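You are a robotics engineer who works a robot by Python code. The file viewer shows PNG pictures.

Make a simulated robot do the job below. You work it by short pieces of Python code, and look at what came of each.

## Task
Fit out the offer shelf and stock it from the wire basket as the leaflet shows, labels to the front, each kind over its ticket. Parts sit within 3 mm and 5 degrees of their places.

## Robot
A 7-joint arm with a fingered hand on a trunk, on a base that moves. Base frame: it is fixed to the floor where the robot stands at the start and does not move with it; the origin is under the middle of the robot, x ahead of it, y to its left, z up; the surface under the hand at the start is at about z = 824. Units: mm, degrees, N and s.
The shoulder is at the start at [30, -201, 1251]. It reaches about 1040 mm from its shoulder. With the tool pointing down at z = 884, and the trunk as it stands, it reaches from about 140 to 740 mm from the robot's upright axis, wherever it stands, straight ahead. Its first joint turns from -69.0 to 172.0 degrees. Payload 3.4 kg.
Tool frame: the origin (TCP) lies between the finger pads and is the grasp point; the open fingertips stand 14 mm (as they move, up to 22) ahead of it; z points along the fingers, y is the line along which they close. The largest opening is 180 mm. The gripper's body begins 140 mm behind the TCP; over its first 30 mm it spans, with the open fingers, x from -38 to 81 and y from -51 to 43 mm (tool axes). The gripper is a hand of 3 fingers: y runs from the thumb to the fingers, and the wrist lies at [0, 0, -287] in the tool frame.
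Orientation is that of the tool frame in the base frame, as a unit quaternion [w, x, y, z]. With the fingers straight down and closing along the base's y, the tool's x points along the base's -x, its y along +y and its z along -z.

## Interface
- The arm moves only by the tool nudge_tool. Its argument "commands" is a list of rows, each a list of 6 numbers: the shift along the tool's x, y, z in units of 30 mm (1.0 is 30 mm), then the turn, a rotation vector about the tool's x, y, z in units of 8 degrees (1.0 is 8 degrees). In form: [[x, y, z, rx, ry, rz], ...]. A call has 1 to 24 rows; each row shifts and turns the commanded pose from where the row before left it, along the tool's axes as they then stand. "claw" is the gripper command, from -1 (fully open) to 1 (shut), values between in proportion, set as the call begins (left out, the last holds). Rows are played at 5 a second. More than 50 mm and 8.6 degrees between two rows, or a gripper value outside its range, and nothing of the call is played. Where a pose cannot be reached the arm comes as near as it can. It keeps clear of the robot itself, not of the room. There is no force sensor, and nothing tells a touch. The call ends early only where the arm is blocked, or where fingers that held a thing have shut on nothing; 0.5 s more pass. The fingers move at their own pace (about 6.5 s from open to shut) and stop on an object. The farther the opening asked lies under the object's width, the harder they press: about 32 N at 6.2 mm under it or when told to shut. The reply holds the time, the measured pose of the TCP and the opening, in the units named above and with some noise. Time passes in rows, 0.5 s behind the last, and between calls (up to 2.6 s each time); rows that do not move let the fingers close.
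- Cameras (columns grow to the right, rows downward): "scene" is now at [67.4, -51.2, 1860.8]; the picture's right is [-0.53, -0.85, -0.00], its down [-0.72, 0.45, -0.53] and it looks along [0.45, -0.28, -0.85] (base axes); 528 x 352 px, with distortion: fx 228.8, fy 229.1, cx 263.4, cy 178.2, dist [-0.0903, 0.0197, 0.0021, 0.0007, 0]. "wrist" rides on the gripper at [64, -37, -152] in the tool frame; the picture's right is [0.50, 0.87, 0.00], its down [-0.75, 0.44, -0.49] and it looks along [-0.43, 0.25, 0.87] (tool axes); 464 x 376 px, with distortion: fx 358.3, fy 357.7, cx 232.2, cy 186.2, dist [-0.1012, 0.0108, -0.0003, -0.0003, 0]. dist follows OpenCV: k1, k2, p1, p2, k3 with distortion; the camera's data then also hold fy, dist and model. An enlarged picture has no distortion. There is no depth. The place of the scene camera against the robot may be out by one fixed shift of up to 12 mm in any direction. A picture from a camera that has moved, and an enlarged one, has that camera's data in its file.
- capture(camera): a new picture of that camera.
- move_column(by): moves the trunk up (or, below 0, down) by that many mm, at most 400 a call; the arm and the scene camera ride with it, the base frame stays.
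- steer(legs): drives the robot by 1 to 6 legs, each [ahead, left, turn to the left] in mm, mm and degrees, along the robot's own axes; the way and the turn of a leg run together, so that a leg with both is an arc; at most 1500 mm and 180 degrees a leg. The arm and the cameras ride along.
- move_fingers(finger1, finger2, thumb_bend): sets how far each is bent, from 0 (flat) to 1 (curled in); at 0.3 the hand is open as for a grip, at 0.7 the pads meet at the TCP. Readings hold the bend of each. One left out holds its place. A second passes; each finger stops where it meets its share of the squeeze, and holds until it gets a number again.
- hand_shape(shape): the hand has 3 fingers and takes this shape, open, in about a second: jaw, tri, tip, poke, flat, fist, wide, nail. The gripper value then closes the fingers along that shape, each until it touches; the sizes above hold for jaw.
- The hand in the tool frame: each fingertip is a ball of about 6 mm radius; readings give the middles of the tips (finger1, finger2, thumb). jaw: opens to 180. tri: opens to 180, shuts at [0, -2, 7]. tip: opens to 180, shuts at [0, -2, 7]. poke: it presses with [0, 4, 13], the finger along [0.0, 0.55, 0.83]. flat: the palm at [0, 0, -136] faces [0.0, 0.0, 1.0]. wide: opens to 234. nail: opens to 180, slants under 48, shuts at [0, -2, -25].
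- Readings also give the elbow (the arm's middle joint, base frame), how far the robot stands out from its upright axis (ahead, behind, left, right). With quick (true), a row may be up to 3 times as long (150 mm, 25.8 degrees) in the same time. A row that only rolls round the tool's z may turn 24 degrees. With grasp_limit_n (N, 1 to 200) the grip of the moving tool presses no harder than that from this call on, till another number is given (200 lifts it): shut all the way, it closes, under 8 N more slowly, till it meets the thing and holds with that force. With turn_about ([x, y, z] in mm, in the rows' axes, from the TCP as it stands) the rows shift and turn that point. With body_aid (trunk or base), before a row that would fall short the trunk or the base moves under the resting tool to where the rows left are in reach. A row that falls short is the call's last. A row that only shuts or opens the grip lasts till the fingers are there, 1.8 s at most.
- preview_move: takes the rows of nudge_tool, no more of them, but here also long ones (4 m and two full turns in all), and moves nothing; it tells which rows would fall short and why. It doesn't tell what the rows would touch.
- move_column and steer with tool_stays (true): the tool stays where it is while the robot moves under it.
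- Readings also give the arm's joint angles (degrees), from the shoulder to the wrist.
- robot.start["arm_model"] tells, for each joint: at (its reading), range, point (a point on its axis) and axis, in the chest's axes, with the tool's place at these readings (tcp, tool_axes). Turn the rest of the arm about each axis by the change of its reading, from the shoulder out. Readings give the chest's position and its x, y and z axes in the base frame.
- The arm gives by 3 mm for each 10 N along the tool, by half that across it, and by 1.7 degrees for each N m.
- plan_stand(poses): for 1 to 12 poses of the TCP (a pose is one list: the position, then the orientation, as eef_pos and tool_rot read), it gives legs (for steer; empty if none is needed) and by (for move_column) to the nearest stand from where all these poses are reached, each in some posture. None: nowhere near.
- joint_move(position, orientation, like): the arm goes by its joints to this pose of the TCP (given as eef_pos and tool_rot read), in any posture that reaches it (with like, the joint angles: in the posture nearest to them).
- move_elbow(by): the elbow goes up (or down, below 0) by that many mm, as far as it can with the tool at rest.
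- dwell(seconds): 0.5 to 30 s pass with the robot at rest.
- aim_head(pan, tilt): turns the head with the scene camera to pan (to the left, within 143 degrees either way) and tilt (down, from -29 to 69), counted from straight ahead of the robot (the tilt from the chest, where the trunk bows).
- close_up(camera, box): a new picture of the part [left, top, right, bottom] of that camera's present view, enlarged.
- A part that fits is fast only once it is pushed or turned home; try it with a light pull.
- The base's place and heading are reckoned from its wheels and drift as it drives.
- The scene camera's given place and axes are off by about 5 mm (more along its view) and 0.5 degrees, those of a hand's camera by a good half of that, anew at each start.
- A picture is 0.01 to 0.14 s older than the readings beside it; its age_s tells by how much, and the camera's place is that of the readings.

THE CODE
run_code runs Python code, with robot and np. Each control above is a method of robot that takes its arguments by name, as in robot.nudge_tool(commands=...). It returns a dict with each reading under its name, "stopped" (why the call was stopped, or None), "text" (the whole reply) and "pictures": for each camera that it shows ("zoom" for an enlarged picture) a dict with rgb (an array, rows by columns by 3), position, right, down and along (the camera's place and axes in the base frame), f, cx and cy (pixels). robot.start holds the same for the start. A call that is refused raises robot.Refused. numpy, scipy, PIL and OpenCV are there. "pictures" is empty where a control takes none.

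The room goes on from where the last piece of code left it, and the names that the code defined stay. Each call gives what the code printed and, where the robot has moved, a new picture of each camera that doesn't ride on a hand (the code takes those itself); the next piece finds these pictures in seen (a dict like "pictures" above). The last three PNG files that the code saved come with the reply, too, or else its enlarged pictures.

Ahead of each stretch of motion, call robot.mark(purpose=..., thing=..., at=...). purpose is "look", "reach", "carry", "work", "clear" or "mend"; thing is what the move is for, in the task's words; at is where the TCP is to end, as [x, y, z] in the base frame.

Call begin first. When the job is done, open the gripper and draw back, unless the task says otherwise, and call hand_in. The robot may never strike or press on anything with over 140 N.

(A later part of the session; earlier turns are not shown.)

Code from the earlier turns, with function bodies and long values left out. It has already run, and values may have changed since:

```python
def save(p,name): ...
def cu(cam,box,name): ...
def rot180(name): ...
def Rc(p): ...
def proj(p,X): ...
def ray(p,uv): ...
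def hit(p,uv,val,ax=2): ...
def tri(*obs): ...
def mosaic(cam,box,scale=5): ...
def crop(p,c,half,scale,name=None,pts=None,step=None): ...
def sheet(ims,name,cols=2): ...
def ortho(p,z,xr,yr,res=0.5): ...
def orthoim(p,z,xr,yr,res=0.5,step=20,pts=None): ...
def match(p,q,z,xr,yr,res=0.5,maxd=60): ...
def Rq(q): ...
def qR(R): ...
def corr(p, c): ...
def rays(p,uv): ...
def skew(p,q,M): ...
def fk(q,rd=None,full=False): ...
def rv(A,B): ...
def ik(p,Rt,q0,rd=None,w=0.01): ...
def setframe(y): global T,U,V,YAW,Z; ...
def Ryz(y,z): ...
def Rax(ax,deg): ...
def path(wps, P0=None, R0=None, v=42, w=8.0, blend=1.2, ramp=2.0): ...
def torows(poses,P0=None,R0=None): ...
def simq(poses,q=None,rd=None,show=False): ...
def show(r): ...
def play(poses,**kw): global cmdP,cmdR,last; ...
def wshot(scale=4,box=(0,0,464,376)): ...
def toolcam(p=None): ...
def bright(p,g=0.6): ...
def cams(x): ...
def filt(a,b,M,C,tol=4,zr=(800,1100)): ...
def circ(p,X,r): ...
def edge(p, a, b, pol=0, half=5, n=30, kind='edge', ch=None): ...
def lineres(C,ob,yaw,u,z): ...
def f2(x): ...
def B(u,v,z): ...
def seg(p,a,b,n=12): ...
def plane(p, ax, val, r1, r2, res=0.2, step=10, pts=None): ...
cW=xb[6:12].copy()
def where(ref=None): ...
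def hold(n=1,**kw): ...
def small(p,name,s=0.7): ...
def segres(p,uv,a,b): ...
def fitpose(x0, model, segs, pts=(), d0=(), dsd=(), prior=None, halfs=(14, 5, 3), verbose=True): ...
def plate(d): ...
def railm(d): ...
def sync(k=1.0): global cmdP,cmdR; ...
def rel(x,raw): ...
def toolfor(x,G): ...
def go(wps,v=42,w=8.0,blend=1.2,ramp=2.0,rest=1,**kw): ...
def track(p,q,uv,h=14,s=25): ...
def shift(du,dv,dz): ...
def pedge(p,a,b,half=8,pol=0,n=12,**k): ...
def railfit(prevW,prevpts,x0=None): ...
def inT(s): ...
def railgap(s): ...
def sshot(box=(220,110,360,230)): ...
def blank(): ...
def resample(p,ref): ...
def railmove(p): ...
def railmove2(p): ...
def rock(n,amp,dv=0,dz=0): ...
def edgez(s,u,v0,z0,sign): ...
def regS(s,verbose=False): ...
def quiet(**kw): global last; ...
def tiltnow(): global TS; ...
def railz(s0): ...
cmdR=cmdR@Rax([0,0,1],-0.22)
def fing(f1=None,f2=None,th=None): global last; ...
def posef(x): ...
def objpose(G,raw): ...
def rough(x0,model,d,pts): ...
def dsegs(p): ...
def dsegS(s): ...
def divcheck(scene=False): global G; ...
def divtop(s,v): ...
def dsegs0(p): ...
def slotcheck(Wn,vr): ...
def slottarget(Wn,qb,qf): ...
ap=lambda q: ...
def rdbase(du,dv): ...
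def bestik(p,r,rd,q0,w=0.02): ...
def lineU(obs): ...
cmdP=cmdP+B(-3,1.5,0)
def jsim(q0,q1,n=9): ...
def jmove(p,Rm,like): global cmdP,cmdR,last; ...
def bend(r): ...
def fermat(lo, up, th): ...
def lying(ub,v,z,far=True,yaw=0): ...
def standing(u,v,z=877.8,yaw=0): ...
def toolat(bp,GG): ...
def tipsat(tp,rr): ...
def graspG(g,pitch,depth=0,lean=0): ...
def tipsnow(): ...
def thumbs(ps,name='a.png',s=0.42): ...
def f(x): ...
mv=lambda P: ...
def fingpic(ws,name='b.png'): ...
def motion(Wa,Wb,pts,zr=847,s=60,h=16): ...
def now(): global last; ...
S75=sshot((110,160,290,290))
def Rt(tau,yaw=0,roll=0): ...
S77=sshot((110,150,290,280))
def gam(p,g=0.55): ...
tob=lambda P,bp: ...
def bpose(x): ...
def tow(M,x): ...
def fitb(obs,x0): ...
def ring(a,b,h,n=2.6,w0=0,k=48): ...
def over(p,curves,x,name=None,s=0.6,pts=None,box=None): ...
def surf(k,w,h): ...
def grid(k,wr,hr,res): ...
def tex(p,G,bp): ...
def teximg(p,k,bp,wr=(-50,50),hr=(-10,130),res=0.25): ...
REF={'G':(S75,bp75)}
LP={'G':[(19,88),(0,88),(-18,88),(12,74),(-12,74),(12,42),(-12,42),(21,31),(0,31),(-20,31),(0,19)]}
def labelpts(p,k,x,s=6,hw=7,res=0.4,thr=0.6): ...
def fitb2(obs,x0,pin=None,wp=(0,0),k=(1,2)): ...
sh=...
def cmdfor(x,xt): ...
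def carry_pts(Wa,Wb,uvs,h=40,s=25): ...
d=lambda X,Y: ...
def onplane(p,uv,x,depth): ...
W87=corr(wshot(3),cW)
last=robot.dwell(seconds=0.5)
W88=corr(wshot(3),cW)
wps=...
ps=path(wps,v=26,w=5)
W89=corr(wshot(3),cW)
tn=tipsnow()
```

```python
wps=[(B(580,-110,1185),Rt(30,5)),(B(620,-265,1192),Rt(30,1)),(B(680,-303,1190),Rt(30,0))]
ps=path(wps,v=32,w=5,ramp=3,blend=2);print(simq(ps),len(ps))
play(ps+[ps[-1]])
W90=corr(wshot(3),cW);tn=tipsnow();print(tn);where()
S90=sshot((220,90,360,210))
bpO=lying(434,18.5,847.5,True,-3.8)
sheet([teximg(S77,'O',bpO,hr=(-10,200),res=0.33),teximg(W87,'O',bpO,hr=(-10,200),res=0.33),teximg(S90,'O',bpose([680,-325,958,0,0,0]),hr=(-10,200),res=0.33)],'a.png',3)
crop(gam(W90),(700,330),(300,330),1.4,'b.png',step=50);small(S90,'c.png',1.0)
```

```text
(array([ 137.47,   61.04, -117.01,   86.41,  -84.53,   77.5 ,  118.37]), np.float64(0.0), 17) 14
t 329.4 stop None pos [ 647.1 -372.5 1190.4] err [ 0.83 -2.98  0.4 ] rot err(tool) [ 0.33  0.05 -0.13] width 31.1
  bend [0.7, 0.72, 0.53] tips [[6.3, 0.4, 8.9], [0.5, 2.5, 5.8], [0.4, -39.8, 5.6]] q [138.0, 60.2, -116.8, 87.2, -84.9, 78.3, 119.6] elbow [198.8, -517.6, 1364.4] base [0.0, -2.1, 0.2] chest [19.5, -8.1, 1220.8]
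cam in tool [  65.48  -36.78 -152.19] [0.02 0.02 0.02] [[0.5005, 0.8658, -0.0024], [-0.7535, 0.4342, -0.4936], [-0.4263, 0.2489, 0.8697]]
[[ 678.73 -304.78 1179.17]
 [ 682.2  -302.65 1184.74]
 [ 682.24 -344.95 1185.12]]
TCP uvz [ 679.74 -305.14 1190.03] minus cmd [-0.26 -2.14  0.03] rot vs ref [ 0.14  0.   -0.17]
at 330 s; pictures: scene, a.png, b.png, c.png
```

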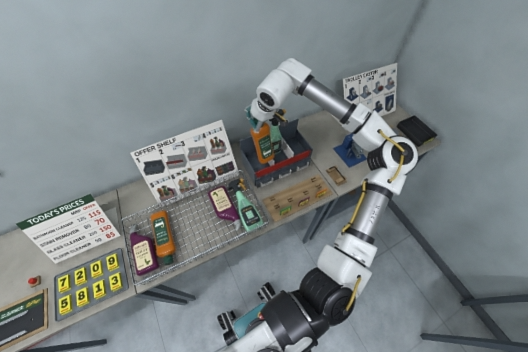

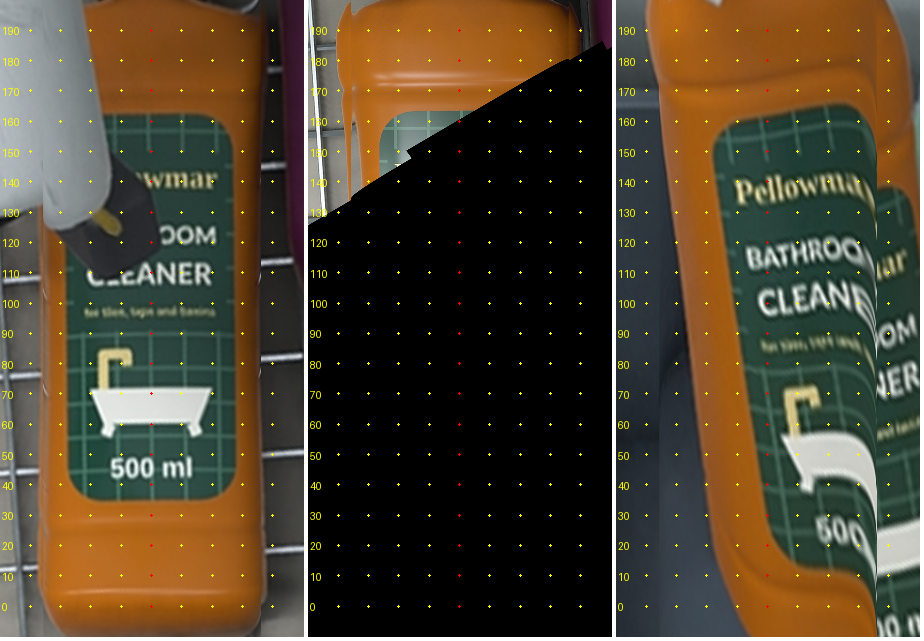

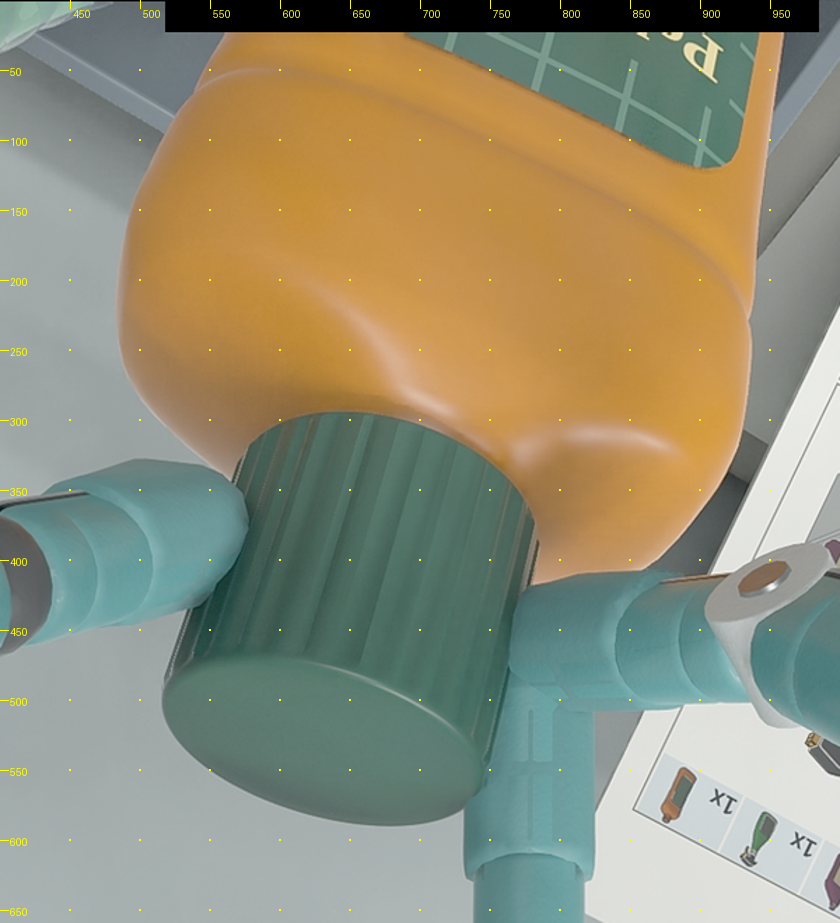

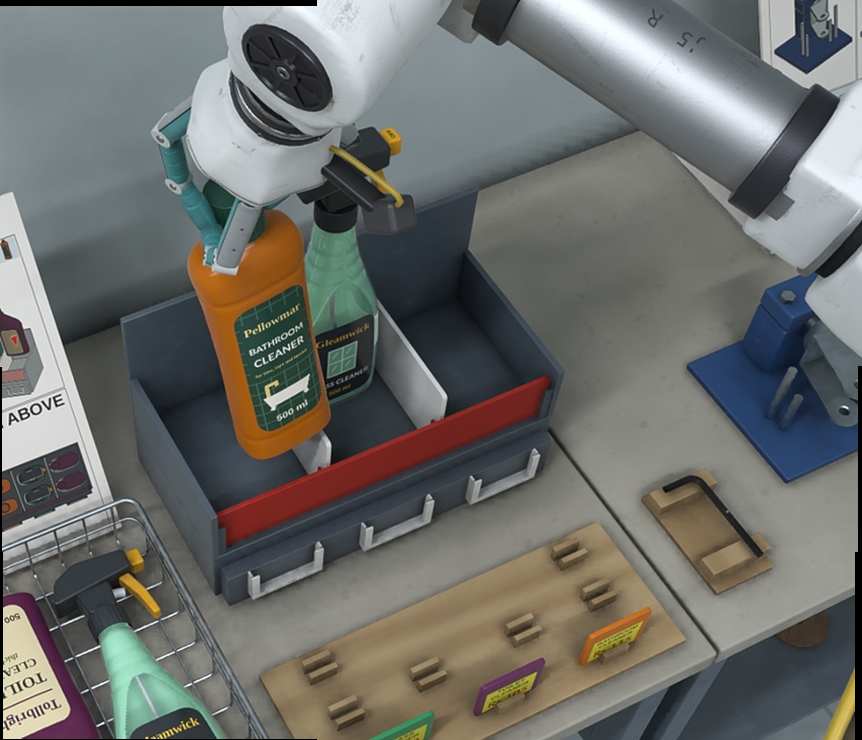

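```python
REF['O']=(S75,bpO)
LP['O']=[(17,141),(0,141),(-16,141),(15,122),(-15,122),(15,110),(-14,110),(13,82),(16,68),(-16,68),(8,46),(-8,46)]
RO=np.array([[0,0,210.5],[0,0,243.]])
WO=[ring(37,24,0,4),ring(39,26,8,4),ring(36,24,40,4),ring(36,24,160,4),ring(39,26,185,4),ring(19,19,210.5,2),ring(18.3,18.3,243,2)]
pin=((tn[0]+tn[1])/2+tn[2])/2
wob=(W90,RO,[(679,352),(631,528)])
x=fitb2([((S90,surf('O',np.zeros(2),np.array([46,141.])),[(292,412),(272,323)]),1),(wob,0.3)],[670,-335,958,0,0,0],pin)
x[5]=np.clip(x[5],-3,3)
for it in range(3): x=fitb2([(labelpts(S90,'O',x,s=5),1),(wob,0.3)],x,pin,k=(0.3,1))
print(tob(tn@T.T,bpose(x)))
sheet([over(W90,WO,x,None,0.5,pts=tow(surf('O',np.array([0,10,20.]),np.full(3,163.)),x)),over(S90,WO,x,None,1.5,box=(100,110,530,540),pts=sh)],'a.png')
```

```text
pose [ 659.4 -355.6  960.1   -8.3    4.7   -8.4] res [-0.1 -0.3  0.3  1.8  0.2  1.8  1.1 -0.2 -1.3  2.9]
pose [ 662.6 -351.8  958.6   -6.4    5.7    1.6] res [ 0.1  1.3 -0.1  1.  -0.   0.9 -0.   0.6 -0.2  0.1 -0.3 -0.2  1.7 -1.  -0.5 -0.6 -0.   0.  -0.3  2.9 -0.1 -0.2 -0.9  1.6]
pose [ 663.4 -351.3  956.9   -6.1    6.6    4.7] res [ 0.3  0.9 -0.3  0.5 -0.   1.   0.2  0.7 -0.   0.5  0.2  0.4 -0.2  0.4  0.2 -0.1  0.3 -0.1  0.2 -0.4 -0.2 -0.7 -0.3 -0.8 -0.4  3.9 -0.2  0.1 -1.8  1.4]
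pose [ 663.4 -351.4  956.7   -6.1    6.6    4.7] res [ 0.2  1.  -0.2  0.5 -0.   0.9  0.2  0.7 -0.   0.6  0.2  0.5 -0.1  0.4  0.2 -0.2  0.2 -0.2  0.1 -0.3 -0.2 -0.8 -0.3 -0.8 -0.5  3.9 -0.2  0.1 -1.9  1.3]
[[ -7.03  21.39 226.66]
 [ -4.08  22.62 232.78]
 [ -7.05 -19.34 228.33]]
at 330 s; pictures: a.png
```

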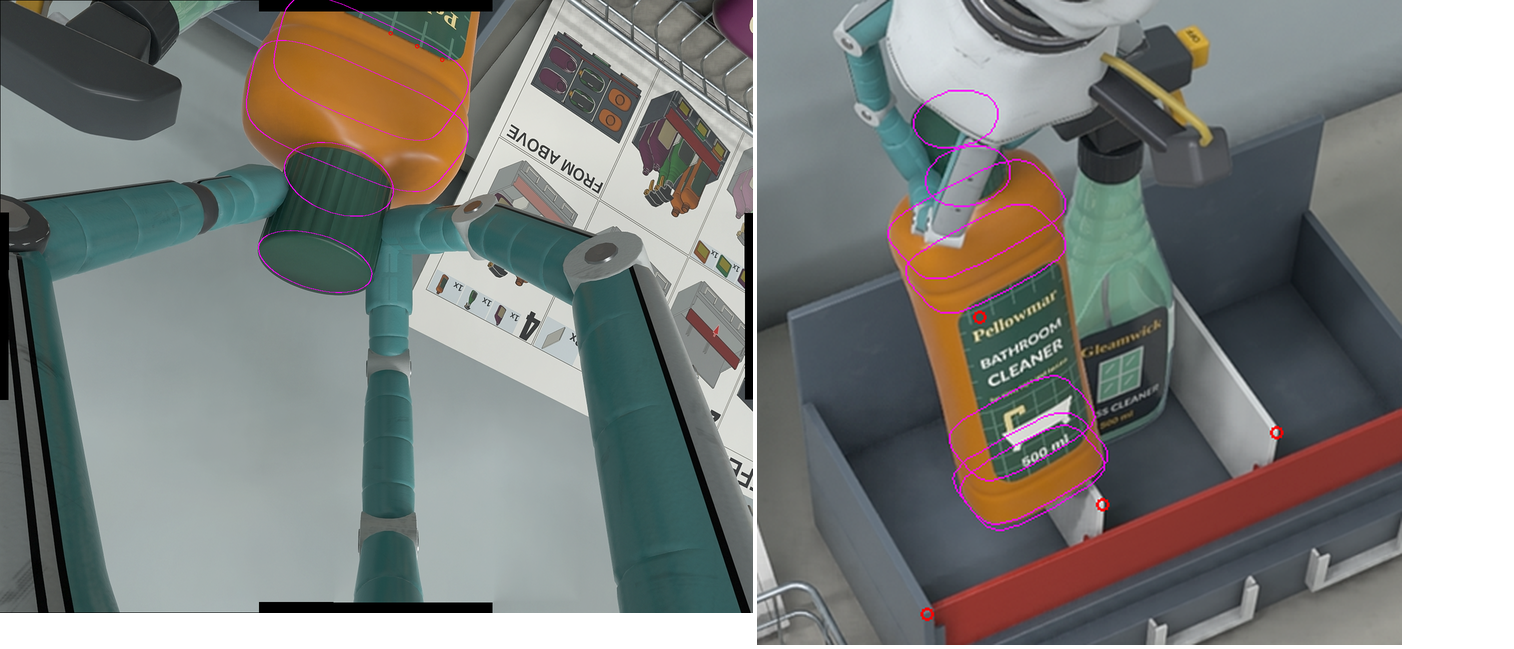

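```python
x[5]-=1;x[4]-=0.5
pa,Ra=cmdfor(x,[700,-325,960,0,0,0]);pb,Rb=cmdfor(x,[739,-324.5,892,0,0,0]);print(pa@T,pb@T)
wps=[(pa,Ra),(pb+B(-2,0,28),Rb),(pb,Rb,10)]
print(simq(path(wps,v=20,w=3)))
go(wps,v=20,w=3,rest=1)
W91=corr(wshot(3),cW);tn=tipsnow();print(tn);where()
S91=sshot((220,90,360,210))
e2=np.array(carry_pts(W90,W91,[(530,500),(670,585),(640,296),(900,115)],20,20))-[(530,500),(670,585),(640,296),(900,115)];print(e2)
pin=((tn[0]+tn[1])/2+tn[2])/2
wob=(W91,RO,[np.array((679,352))+e2[2],np.array((631,528))+e2[:2].mean(0)])
x=np.array([739,-324.5,892,0,0,0.])
for it in range(3): x=fitb2([(labelpts(S91,'O',x,s=6),1),(wob,0.3)],x,pin,k=(0.3,1))
print(tob(tn@T.T,bpose(x)))
sheet([over(W91,WO,x,None,0.5,pts=tow(surf('O',np.array([0,10,20.]),np.full(3,163.)),x)),over(S91,WO,x,None,1.5,box=(100,110,530,540),pts=sh)],'a.png')
```

```text
[ 693.99 -304.85 1197.46] [ 732.99 -304.35 1129.46]
(array([ 129.68,   62.43, -118.08,   86.08,  -87.89,   62.49,  123.86]), np.float64(0.0), 29)
t 332.3 stop None pos [ 698.9 -376.6 1130.7] err [ 0.05 -0.43  1.24] rot err(tool) [ 0.33  0.28 -0.15] width 31.1
  bend [0.7, 0.72, 0.53] tips [[7.0, 0.4, 9.3], [0.5, 2.5, 5.8], [0.4, -39.8, 5.6]] q [130.9, 61.8, -118.7, 86.6, -88.0, 63.2, 124.6] elbow [206.6, -529.1, 1336.5] base [0.0, -2.1, 0.2] chest [19.9, -8.2, 1220.3]
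cam in tool [  65.72  -37.33 -150.64] [0. 0. 0.] [[0.501, 0.8655, -0.0017], [-0.753, 0.4349, -0.4937], [-0.4267, 0.2486, 0.8695]]
[[ 732.3  -302.8  1117.32]
 [ 735.62 -301.57 1124.13]
 [ 733.4  -343.6  1119.97]]
TCP uvz [ 732.51 -304.41 1128.86] minus cmd [-0.48 -0.06 -0.6 ] rot vs ref [ 0.17  0.2  -0.21]
[[  0.78   0.6 ]
 [  3.07  -3.92]
 [ -1.05  -0.71]
 [  3.52 -14.86]]
pose [ 732.1 -331.4  893.1   -1.7    0.9    0.4] res [ 0.2  0.6 -0.1  0.1  0.1  0.7 -0.  -0.4  0.1 -0.4  0.1  1.2  0.4 -0.5 -0.6  1.8]
pose [ 726.9 -330.4  891.7   -1.4    3.1    1.4] res [ 0.1  1.2 -0.4  0.7 -0.4  1.   0.1  0.8 -0.2  0.5  0.2  0.5 -0.3  0.2  0.2 -0.3  0.4 -0.3 -0.1 -0.4  0.2 -0.5  0.  -0.7 -0.2  1.9 -0.4  0.1 -1.6  1.6]
pose [ 726.5 -330.4  891.6   -1.4    3.3    1.5] res [ 0.   1.3 -0.5  0.6 -0.4  1.   0.1  0.9 -0.2  0.5  0.2  0.6 -0.3  0.3  0.3 -0.1  0.4 -0.1  0.1 -0.4  0.1 -0.9 -0.  -1.  -0.2  1.9 -0.5  0.2 -1.7  1.6]
[[ -6.45  21.79 226.34]
 [ -3.49  22.77 233.35]
 [ -6.51 -19.08 227.97]]
at 332 s; pictures: scene, a.png
```

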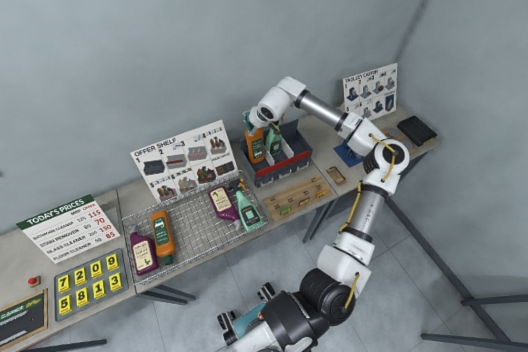

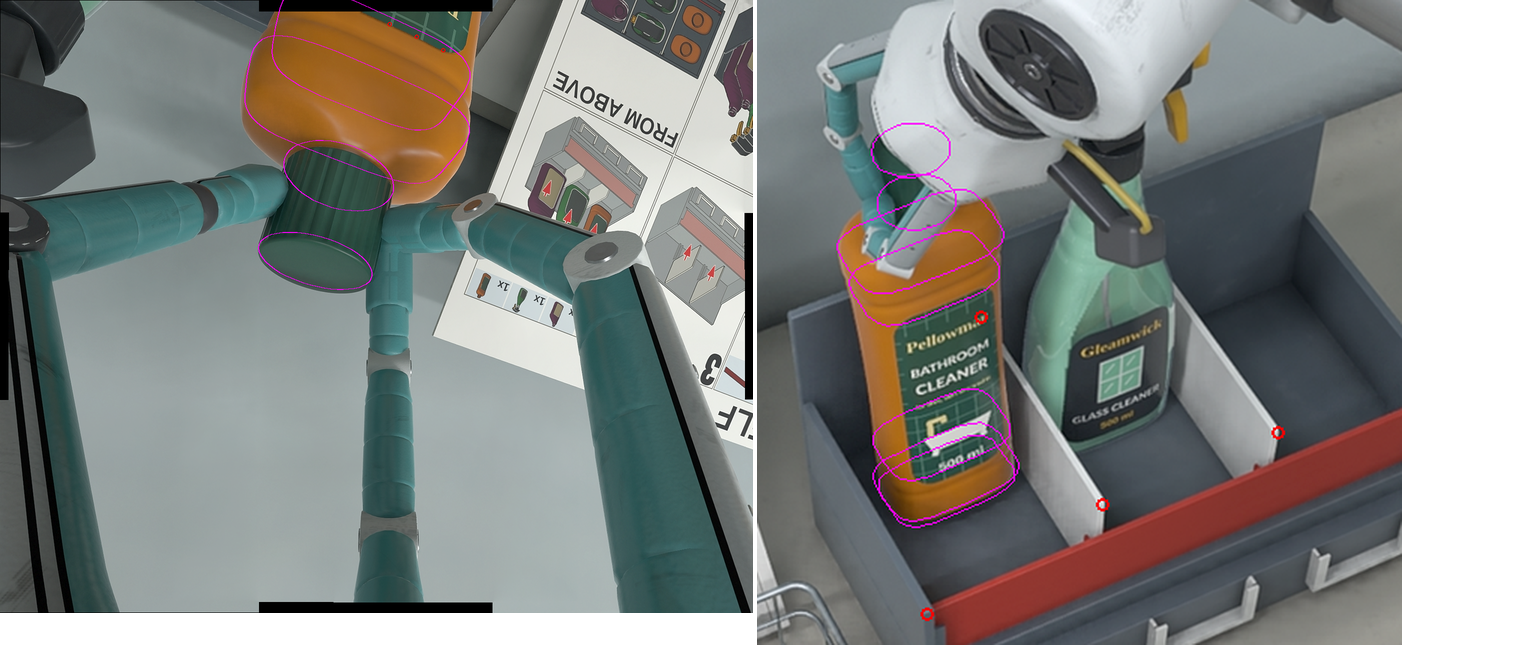

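```python
pa,Ra=cmdfor(x,[738,-325,883,0,3.3,0.5]);pb,Rb=cmdfor(x,[738,-325,878.5,0,3.3,0.5]);print(pa@T,pb@T)
go([(pa,Ra,5),(pb,Rb,2.5)],w=1.5,rest=1,blend=0.7)
def shotO(x,dz=0):
    global W92,S92,tn
    W92=corr(wshot(3),cW);tn=tipsnow();where()
    S92=sshot((220,90,360,210))
    pp=[(530,500),(670,585),(640,296),(900,115)];e2=np.array(carry_pts(W90,W92,pp,20,25))-pp;print(e2.round(1).tolist())
    pin=((tn[0]+tn[1])/2+tn[2])/2
    wob=(W92,RO,[np.array((679,352))+e2[2],np.array((631,528))+e2[:2].mean(0)])
    for it in range(3): x=fitb2([(labelpts(S92,'O',x,s=6),1),(wob,0.3)],x,pin,k=(0.3,1))
    sheet([over(W92,WO,x,None,0.5),over(S92,WO,x,None,1.5,box=(100,110,530,540),pts=sh)],'a.png');return x
x=shotO(np.array([738,-325,879,0,3,0.5]))
```

```text
[ 744.58 -305.05 1120.82] [ 744.58 -305.05 1116.32]
t 334.2 stop None pos [ 709.6 -379.  1117.7] err [-0.72 -0.98  1.38] rot err(tool) [ 0.17  0.09 -0.31] width 31.0
  bend [0.7, 0.72, 0.53] tips [[7.0, 0.4, 9.3], [2.4, 1.9, 6.0], [0.4, -39.8, 5.6]] q [128.7, 61.1, -118.5, 84.6, -87.4, 61.3, 124.7] elbow [213.7, -522.9, 1331.1] base [0.0, -2.1, 0.2] chest [20.0, -8.2, 1220.3]
cam in tool [  63.66  -36.74 -152.7 ] [0. 0. 0.] [[0.5, 0.8661, 0.0005], [-0.7537, 0.4354, -0.4923], [-0.4266, 0.2458, 0.8704]]
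TCP uvz [ 743.92 -305.95 1118.61] minus cmd [-0.66 -0.89  2.29] rot vs ref [ 0.17  0.04 -0.31]
[[2.9, 0.9], [8.3, -6.3], [-2.7, -2.1], [-0.2, -23.7]]
pose [ 735.2 -329.8  880.4   -1.     3.9    0.8] res [-0.   0.8 -0.3  0.4 -0.2  0.8 -0.   0.5 -0.1  0.5  0.2  0.4 -0.1  0.2  0.2 -0.2  0.4 -0.1  0.  -0.   0.1 -0.7 -0.1 -0.9  0.5  1.6 -0.7 -0.  -1.9  1.3]
pose [ 735.1 -329.6  880.4   -1.     4.     0.9] res [-0.   0.9 -0.4  0.3 -0.2  0.8 -0.   0.6 -0.1  0.5  0.1  0.4 -0.1  0.3  0.2 -0.1  0.3 -0.1  0.3 -0.3  0.1 -0.7 -0.1 -0.8  0.5  1.6 -0.8 -0.  -1.9  1.3]
pose [ 735.2 -329.7  880.4   -1.     3.9    0.9] res [-0.   0.8 -0.3  0.3 -0.2  0.8  0.   0.6 -0.1  0.5  0.1  0.4 -0.1  0.3  0.2 -0.2  0.3 -0.1  0.1 -0.2  0.1 -0.7 -0.  -0.8  0.5  1.6 -0.8 -0.  -1.9  1.3]
at 334 s; pictures: scene, a.png
```

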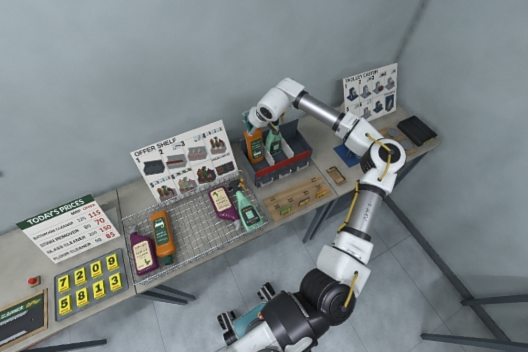

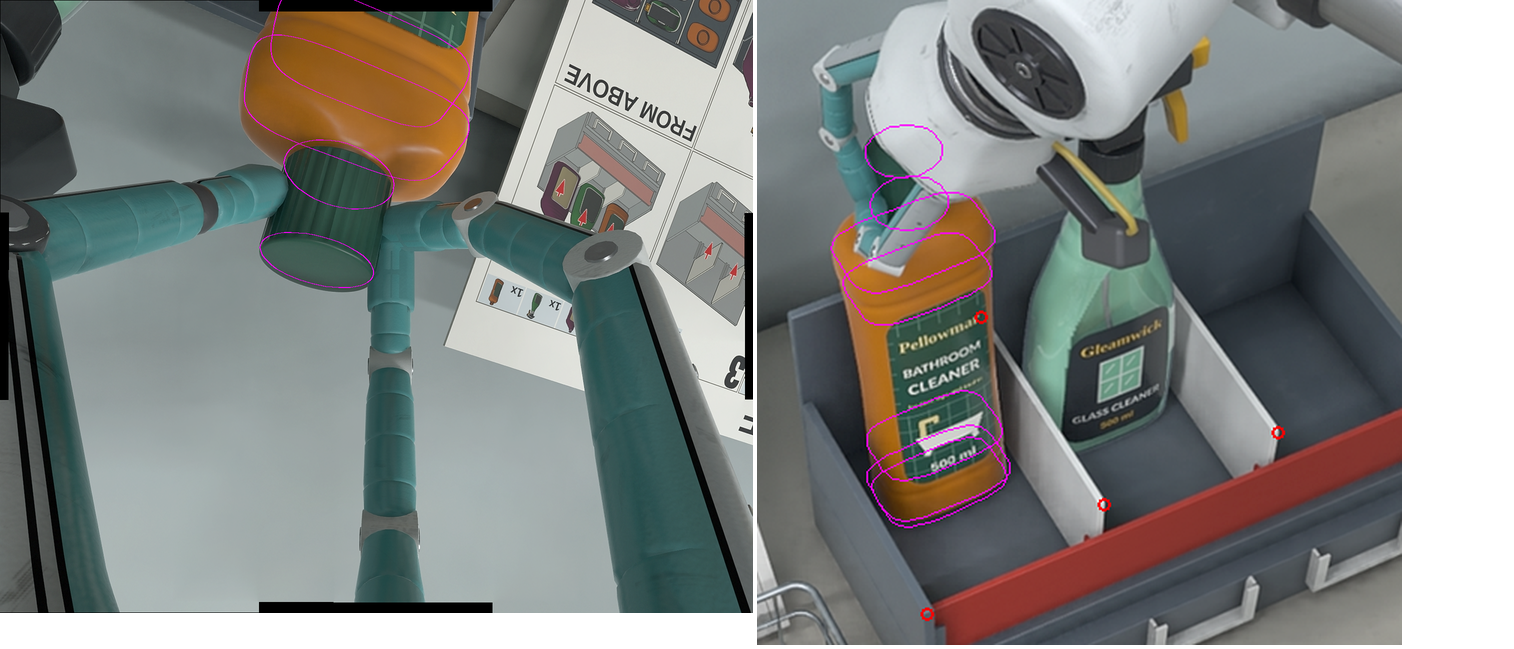

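```python
P0=cmdP.copy()
play([(P0+B(0.7,1,2.5),cmdR),(P0+B(2,3.5,3),cmdR),(P0+B(2,3.5,2),cmdR),(P0+B(2,3.5,-0.5),cmdR),(P0+B(1,3.3,-1.5),cmdR),(P0+B(-3,2.5,-2),cmdR),(P0+B(-8,1.5,-2.2),cmdR),(P0+B(-11.5,0.8,-2.2),cmdR),(P0+B(-11.5,0.8,-2.2),cmdR)])
x=shotO(np.array([737,-326,879,0,0.5,0.5]))
```

```text
t 336.3 stop None pos [ 698.6 -377.1 1116.3] err [-0.36 -1.02  2.18] rot err(tool) [ 0.07 -0.15 -0.16] width 31.0
  bend [0.7, 0.72, 0.53] tips [[7.0, 0.4, 9.3], [1.4, 1.4, 5.3], [0.4, -39.8, 5.6]] q [129.1, 62.6, -118.3, 87.2, -88.7, 61.6, 126.1] elbow [207.3, -532.0, 1325.9] base [0.0, -2.1, 0.2] chest [19.1, -7.8, 1220.4]
cam in tool [  65.62  -37.52 -151.88] [0. 0. 0.] [[0.5003, 0.8658, 0.0007], [-0.7552, 0.4368, -0.4887], [-0.4234, 0.2439, 0.8725]]
TCP uvz [ 731.35 -305.87 1114.71] minus cmd [-1.73 -1.61  0.59] rot vs ref [ 0.21 -0.   -0.18]
[[1.4, 0.5], [-1.6, -2.0], [-3.1, -2.2], [-8.0, -8.0]]
pose [ 740.7 -326.6  875.6   -0.3    0.     1.2] res [ 0.1  1.  -0.3  0.6 -0.2  0.9  0.1  0.7 -0.2  0.6  0.1  0.5 -0.2  0.4  0.2 -0.1  0.3 -0.2  0.1 -0.4  0.  -0.7 -0.2 -0.8 -0.7  4.7  0.  -0.1 -2.6  1.2]
pose [ 740.8 -326.6  875.6   -0.3   -0.     1.2] res [ 0.1  1.  -0.3  0.5 -0.2  1.   0.1  0.7 -0.2  0.6  0.2  0.5 -0.2  0.4  0.2 -0.2  0.3 -0.1  0.1 -0.3  0.  -0.8 -0.2 -0.8 -0.7  4.7  0.1 -0.1 -2.6  1.2]
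pose [ 740.8 -326.6  875.6   -0.3   -0.     1.2] res [ 0.1  1.  -0.3  0.5 -0.1  1.   0.1  0.7 -0.2  0.6  0.2  0.5 -0.1  0.4  0.2 -0.2  0.4 -0.1  0.1 -0.3 -0.  -0.8 -0.1 -0.8 -0.7  4.7  0.1 -0.1 -2.6  1.2]
at 336 s; pictures: scene, a.png
```

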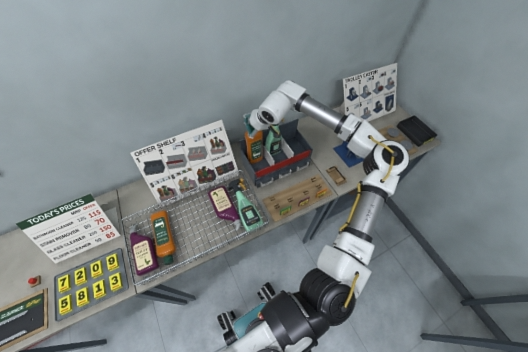

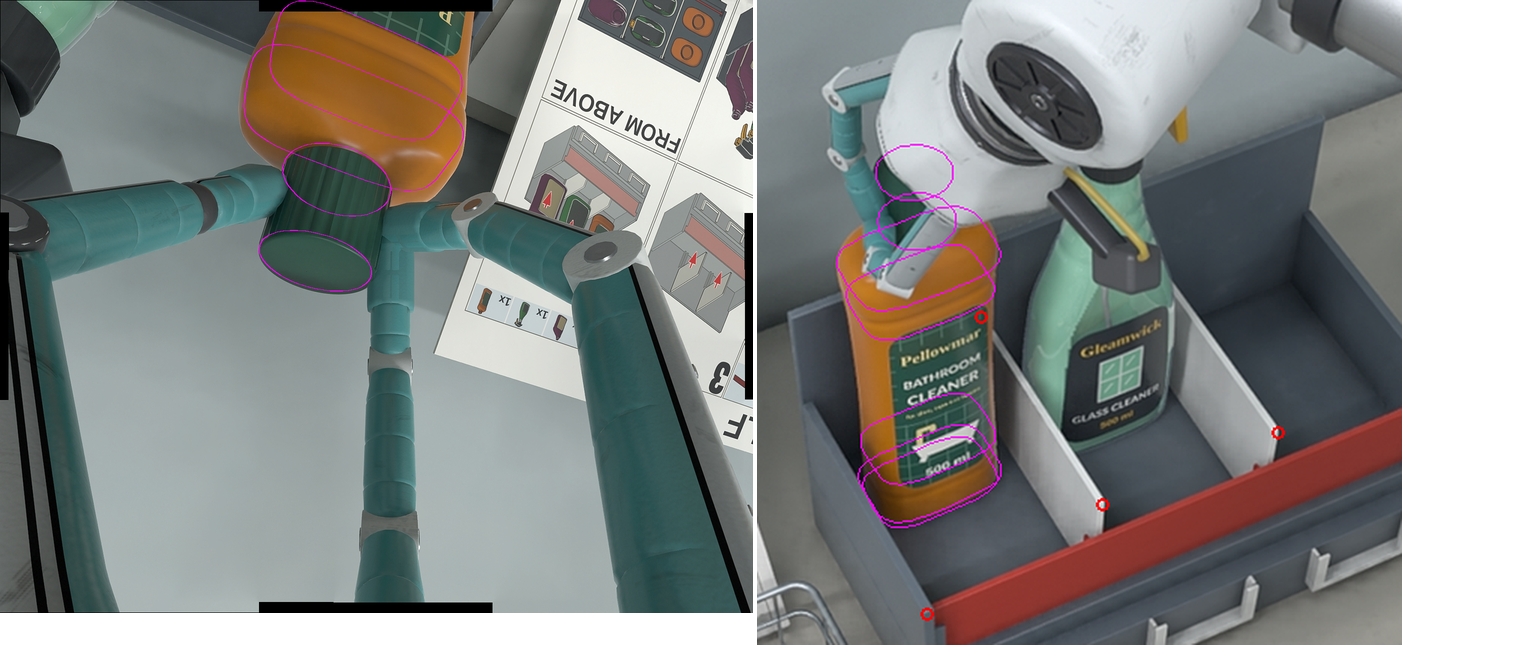

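```python
robot.mark(purpose='clear',thing='bathroom cleaner',at=[float(x) for x in shift(-45,0,45)])
hold(1,claw=0.07)
W93=corr(wshot(3),cW);tn=tipsnow();print(tob(tn@T.T,bpose(x)))
over(W93,WO,x,'a.png',0.5)
wpsA=[(shift(-18,-1,22),None,14),(shift(-60,10,45),None,25),(B(610,-150,1090),Rt(18,0)),(B(568,-36,960),Rt(0,0)),(B(565,-32,900),None,18)]
ps=path(wpsA,v=40,w=6,blend=1.5);print(simq(ps),len(ps))
def cw(u,v,z,tau,yaw,*a):
    r=Rt(tau,yaw);return (B(u,v,z)+47*r[:,1]-7*r[:,2],r)+a
wpsB=[cw(584,-81,898,-6,0),cw(603,-81,925,-16,0),cw(612,-81,938,-25,0,14),cw(610,-81,1005,-30,8)]
wpsC=[cw(570,-130,1045,-33,50),cw(540,-250,1070,-36,105),cw(550,-420,1075,-42,160),cw(600,-530,1075,-45,180),cw(665,-537,1072,-45,180)]
ps2=path(wpsB+wpsC,P0=B(565,-33,853),R0=Rt(0,0),v=30,w=7)
q=simq(ps)[0]
for p,r in ps2[::2]:
    q,e=ik(p,r,q);k=fk(q,None,True)[2];print((p@T).round(),q.round(),round(e,1),(k[3]@T).round(),(k[5]@T).round())
```

```text
t 339.1 stop None pos [ 699.  -376.6 1114.7] err [ 0.04 -0.52  0.58] rot err(tool) [ 0.09 -0.01 -0.17] width 83.7
  bend [0.51, 0.51, 0.51] tips [[42.0, 23.9, 7.8], [-41.8, 23.6, 7.3], [0.4, -48.4, 7.3]] q [129.0, 62.6, -118.3, 87.1, -88.6, 61.6, 126.0] elbow [207.0, -529.7, 1326.5] base [0.0, -2.1, 0.2] chest [18.8, -6.5, 1220.9]
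cam in tool [  65.54  -38.27 -152.97] [0. 0. 0.] [[0.5, 0.866, 0.0008], [-0.755, 0.4363, -0.4896], [-0.4244, 0.2441, 0.872]]
[[-36.28  49.73 211.31]
 [ 30.95  37.06 259.71]
 [ -9.5  -27.84 226.28]]
(array([ 109.42,   30.26, -120.27,   87.6 ,  -73.94,   69.54,  146.38]), np.float64(0.0), 26) 19
[568. -33. 860.] [ 106.   29. -121.   85.  -75.   67.  145.] 0.0 [ 415. -325. 1281.] [ 571.  -33. 1147.]
[587. -34. 904.] [ 106.   27. -118.   74.  -66.   77.  136.] 0.0 [ 420. -310. 1283.] [ 626.  -34. 1189.]
[608. -34. 939.] [ 102.   19. -117.   52.  -57.   94.  123.] 0.0 [ 435. -259. 1265.] [ 706.  -33. 1209.]
[610. -34. 982.] [ 101.   12. -118.   36.  -54.  108.  112.] 0.0 [ 440. -211. 1261.] [ 744.  -23. 1236.]
[ 595.  -45. 1017.] [ 104.   11. -118.   37.  -56.  114.  104.] 0.0 [ 438. -204. 1281.] [ 735.   -6. 1265.]
[ 572.  -65. 1031.] [ 108.   14. -118.   48.  -60.  114.   96.] 0.0 [ 432. -224. 1304.] [ 703.    8. 1276.]
[ 549.  -85. 1044.] [ 112.   17. -118.   59.  -64.  114.   89.] 0.0 [ 425. -244. 1327.] [ 663.   19. 1286.]
[ 532. -115. 1053.] [ 115.   21. -117.   71.  -69.  113.   82.] 0.0 [ 414. -271. 1346.] [ 620.   16. 1293.]
[ 521. -154. 1060.] [ 119.   26. -118.   82.  -74.  112.   73.] 0.0 [ 398. -306. 1363.] [ 576.   -3. 1298.]
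[ 510. -194. 1066.] [ 123.   32. -118.   94.  -81.  110.   64.] 0.0 [ 377. -346. 1376.] [ 528.  -31. 1302.]
[ 500. -235. 1072.] [ 127.   40. -118.  105.  -87.  108.   54.] 0.0 [ 347. -391. 1383.] [ 479.  -69. 1306.]
[ 498. -279. 1076.] [ 131.   49. -120.  115.  -95.  106.   41.] 0.0 [ 307. -444. 1378.] [ 436. -119. 1307.]
[ 506. -329. 1077.] [ 137.   61. -122.  122. -104.  102.   24.] 0.0 [ 250. -503. 1352.] [ 404. -184. 1303.]
[ 515. -380. 1078.] [ 142.   78. -122.  127. -113.   98.    0.] 0.0 [ 178. -555. 1292.] [ 377. -259. 1300.]
[ 524. -431. 1079.] [ 143.   95. -118.  126. -117.   91.  -29.] 0.0 [ 105. -579. 1209.] [ 357. -341. 1296.]
[ 541. -481. 1080.] [ 144.  105. -115.  118. -114.   82.  -55.] 0.0 [  61. -577. 1158.] [ 355. -425. 1292.]
[ 569. -532. 1080.] [ 145.  107. -116.  106. -107.   74.  -77.] 0.0 [  52. -575. 1144.] [ 372. -505. 1287.]
[ 605. -572. 1079.] [ 146.  104. -121.   92.  -98.   66.  -94.] 0.0 [  68. -577. 1159.] [ 403. -569. 1283.]
[ 653. -583. 1077.] [ 144.   96. -127.   83.  -91.   58.  -97.] 0.0 [ 102. -579. 1199.] [ 450. -583. 1280.]
at 339 s; pictures: scene, a.png
```

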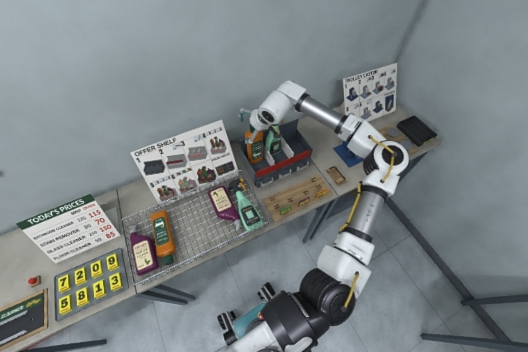

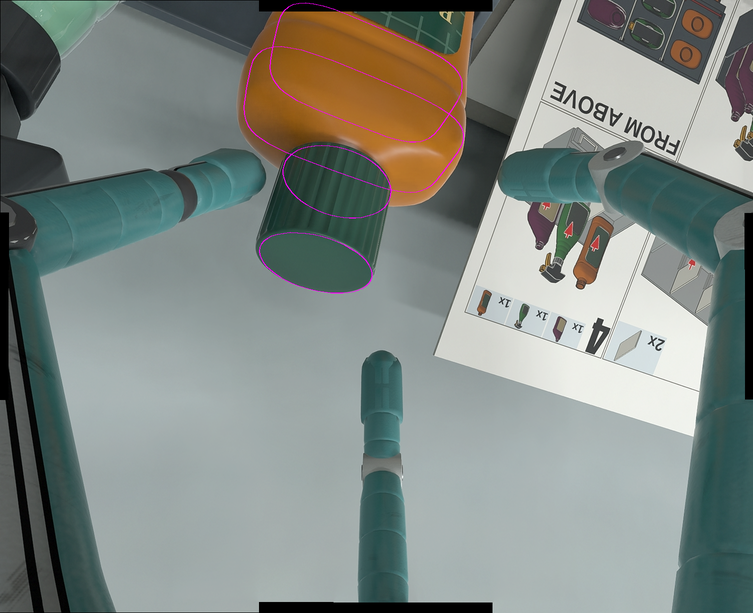

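```python
robot.mark(purpose='reach',thing='toilet cleaner',at=[float(x) for x in B(565,-33,852)])
play(ps)
fing(0.69,0.69,0.27)
W94=corr(wshot(3),cW);tn=tipsnow();print(tn);where()
sheet([plane(W94,2,847,(500,690),(-180,0),res=0.25,pts=[(a,b,6) for a,b,c in tn])],'a.png',1)
```

```text
t 343.4 stop None pos [558.7 -87.9 902.4] err [-0.26  0.47  2.4 ] rot err(tool) [ 0.35  0.21 -0.01] width 83.7
  bend [0.51, 0.51, 0.51] tips [[42.0, 23.9, 7.8], [-41.8, 23.6, 7.3], [0.4, -48.4, 7.3]] q [110.0, 29.7, -120.3, 88.0, -73.8, 70.0, 147.1] elbow [373.3, -366.8, 1307.0] base [0.0, -2.1, 0.2] chest [19.9, -4.6, 1220.5]
t 344.7 stop None pos [558.6 -87.9 902.5] err [-0.36  0.47  2.5 ] rot err(tool) [ 0.35  0.21 -0.01] width 88.4
  bend [0.69, 0.69, 0.28] tips [[7.5, 4.8, 7.5], [-8.4, 4.7, 6.9], [-0.3, -99.3, 6.7]] q [110.0, 29.8, -120.3, 88.0, -73.8, 70.0, 147.1] elbow [373.3, -366.8, 1307.0] base [0.0, -2.1, 0.2] chest [19.8, -4.6, 1220.5]
cam in tool [  63.5   -37.7  -150.84] [0. 0. 0.] [[0.4994, 0.8664, -0.001], [-0.7534, 0.4338, -0.4943], [-0.4277, 0.2477, 0.8693]]
[[ 557.91  -27.18  894.05]
 [ 573.82  -27.28  894.63]
 [ 565.67 -131.28  895.23]]
TCP uvz [565.42 -31.95 901.56] minus cmd [0.42 0.05 1.56] rot vs ref [0.22 0.09 0.03]
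at 345 s; pictures: scene, a.png
```

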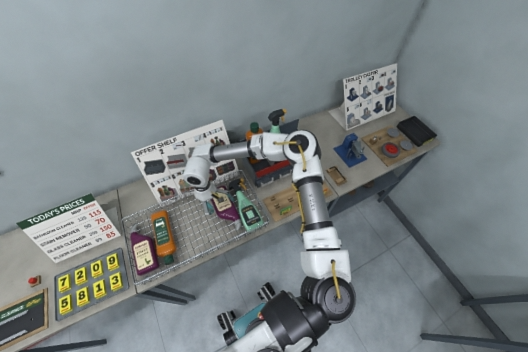

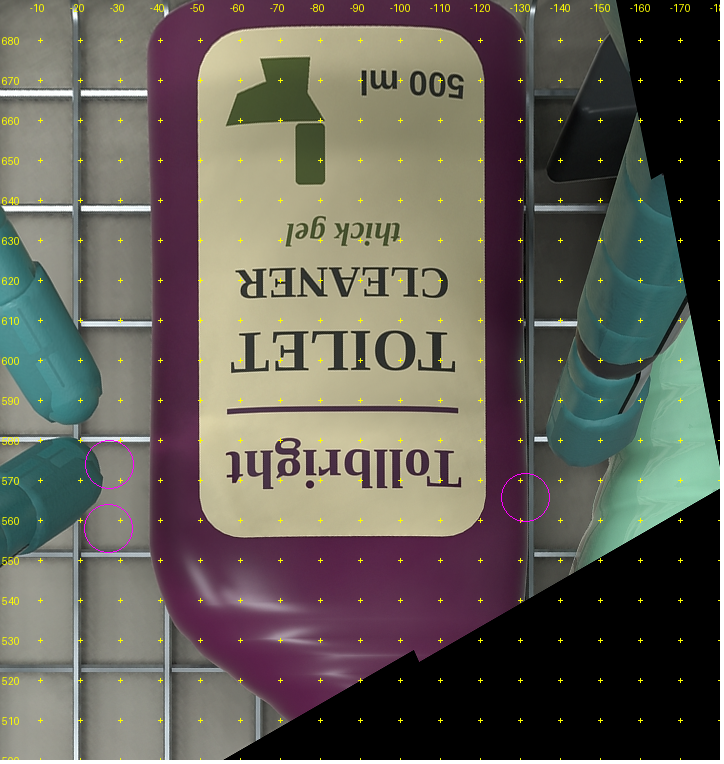

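```python
fing(None,None,0.235)
r3=-last['fingertips'][2][1]
if 104<r3<113:
    go([(shift(-1,-1.5,-47.5),None)],v=10,rest=0)
    p,r=where();print(tipsnow())
    hold(1,claw=1)
    last=robot.dwell(seconds=0.5);print(last['time_s'],last['width'],last['bend'],last['fingertips'])
W95=corr(wshot(3),cW);tn=tipsnow();print(tn);where()
sheet([plane(W95,2,847,(500,690),(-180,0),res=0.25,pts=[(a,b,6) for a,b,c in tn])],'a.png',1)
```

```text
t 345.6 stop None pos [558.6 -87.9 902.5] err [-0.36  0.47  2.5 ] rot err(tool) [ 0.35  0.21 -0.01] width 96.4
  bend [0.69, 0.69, 0.23] tips [[7.5, 4.8, 7.5], [-8.4, 4.7, 6.9], [-0.4, -106.2, 3.7]] q [110.0, 29.8, -120.3, 88.0, -73.8, 70.0, 147.1] elbow [373.3, -366.8, 1307.0] base [0.0, -2.1, 0.2] chest [19.8, -4.5, 1220.5]
t 347.4 stop None pos [557.5 -90.5 854.8] err [-0.32 -0.74  2.3 ] rot err(tool) [ 0.35  0.21 -0.01] width 96.4
  bend [0.69, 0.69, 0.23] tips [[7.5, 4.8, 7.5], [-8.4, 4.7, 6.9], [-0.4, -106.2, 3.7]] q [105.9, 29.2, -121.6, 87.1, -76.6, 66.3, 147.6] elbow [381.3, -367.2, 1281.5] base [0.0, -2.1, 0.2] chest [19.9, -4.5, 1220.5]
TCP uvz [563.03 -34.9  854.05] minus cmd [-0.97 -1.4   1.55] rot vs ref [ 0.23  0.1  -0.09]
[[ 555.51  -30.14  846.54]
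 [ 571.42  -30.22  847.11]
 [ 563.59 -141.12  850.77]]
t 348.5 stop None pos [557.1 -92.  854.9] err [-0.72 -2.24  2.4 ] rot err(tool) [0.46 0.09 0.1 ] width 85.8
  bend [0.71, 0.71, 0.32] tips [[3.3, 3.6, 6.7], [-3.7, 3.5, 5.7], [0.0, -92.1, 7.1]] q [106.0, 29.0, -121.7, 87.0, -76.7, 66.6, 147.9] elbow [379.4, -363.1, 1279.4] base [0.0, -2.1, 0.2] chest [19.7, -4.8, 1220.5]
349.0 85.8 [0.71, 0.71, 0.32] [[3.3, 3.6, 6.7], [-3.7, 3.5, 5.7], [0.0, -92.1, 7.1]]
cam in tool [  63.21  -36.22 -151.71] [0. 0. 0.] [[0.5009, 0.8655, 0.0018], [-0.7532, 0.4369, -0.4915], [-0.4263, 0.2449, 0.8708]]
[[ 561.09  -31.66  847.87]
 [ 568.09  -31.76  848.86]
 [ 564.32 -127.37  848.39]]
TCP uvz [564.39 -35.2  854.6 ] minus cmd [ 0.39 -1.7   2.1 ] rot vs ref [0.56 0.04 0.04]
at 349 s; pictures: scene, a.png
```

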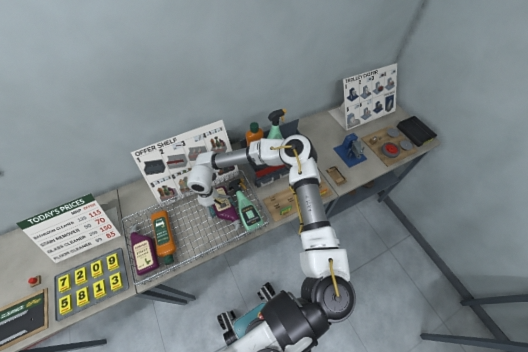

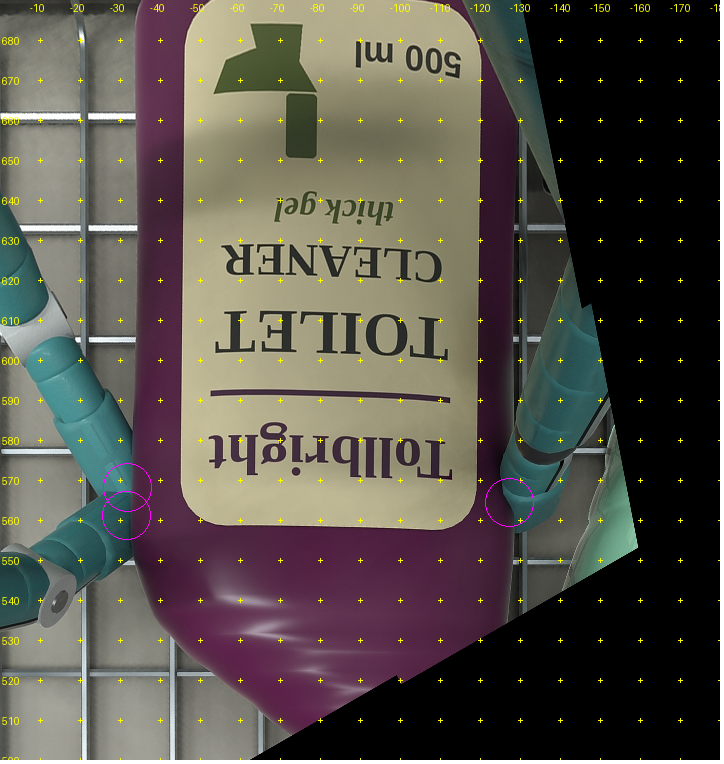

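```python
robot.mark(purpose='carry',thing='toilet cleaner',at=[float(x) for x in B(735,-584,991)])
wpsB=[cw(582,-80,898,-6,0),cw(598,-79,925,-16,0),cw(604,-78,940,-24,0,14),cw(595,-78,1010,-29,8)]
ps=path(wpsB,v=22,w=4.5);print(simq(ps),len(ps))
play(ps)
W96=corr(wshot(3),cW);tn=tipsnow();print(tn);where()
S96=sshot((140,130,300,270))
small(gam(W96,0.8),'a.png',0.6);small(S96,'b.png',0.9)
```

```text
(array([ 104.67,   13.42, -117.03,   41.34,  -53.23,  110.12,  112.66]), np.float64(0.0), 5) 12
t 352.0 stop None pos [ 587.2  -91.5 1017.4] err [ 1.45 -1.45  1.28] rot err(tool) [-0.25  0.54  0.06] width 84.2
  bend [0.71, 0.7, 0.32] tips [[2.4, 5.3, 6.1], [-3.5, 4.7, 7.5], [-0.4, -89.6, 8.4]] q [105.0, 13.1, -117.3, 41.6, -52.5, 110.4, 113.3] elbow [410.9, -260.7, 1286.8] base [0.0, -2.1, 0.2] chest [21.2, -3.3, 1221.1]
cam in tool [  64.49  -36.04 -151.07] [0. 0. 0.] [[0.5014, 0.8653, -0.0003], [-0.7532, 0.4364, -0.4921], [-0.4256, 0.247, 0.8706]]
[[ 586.6   -26.7  1012.77]
 [ 591.09  -26.67 1008.64]
 [ 600.92 -120.51 1008.95]]
TCP uvz [ 592.38  -31.27 1016.87] minus cmd [ 0.56 -0.29  0.75] rot vs ref [-0.29  0.53 -0.04]
at 352 s; pictures: scene, a.png, b.png
```

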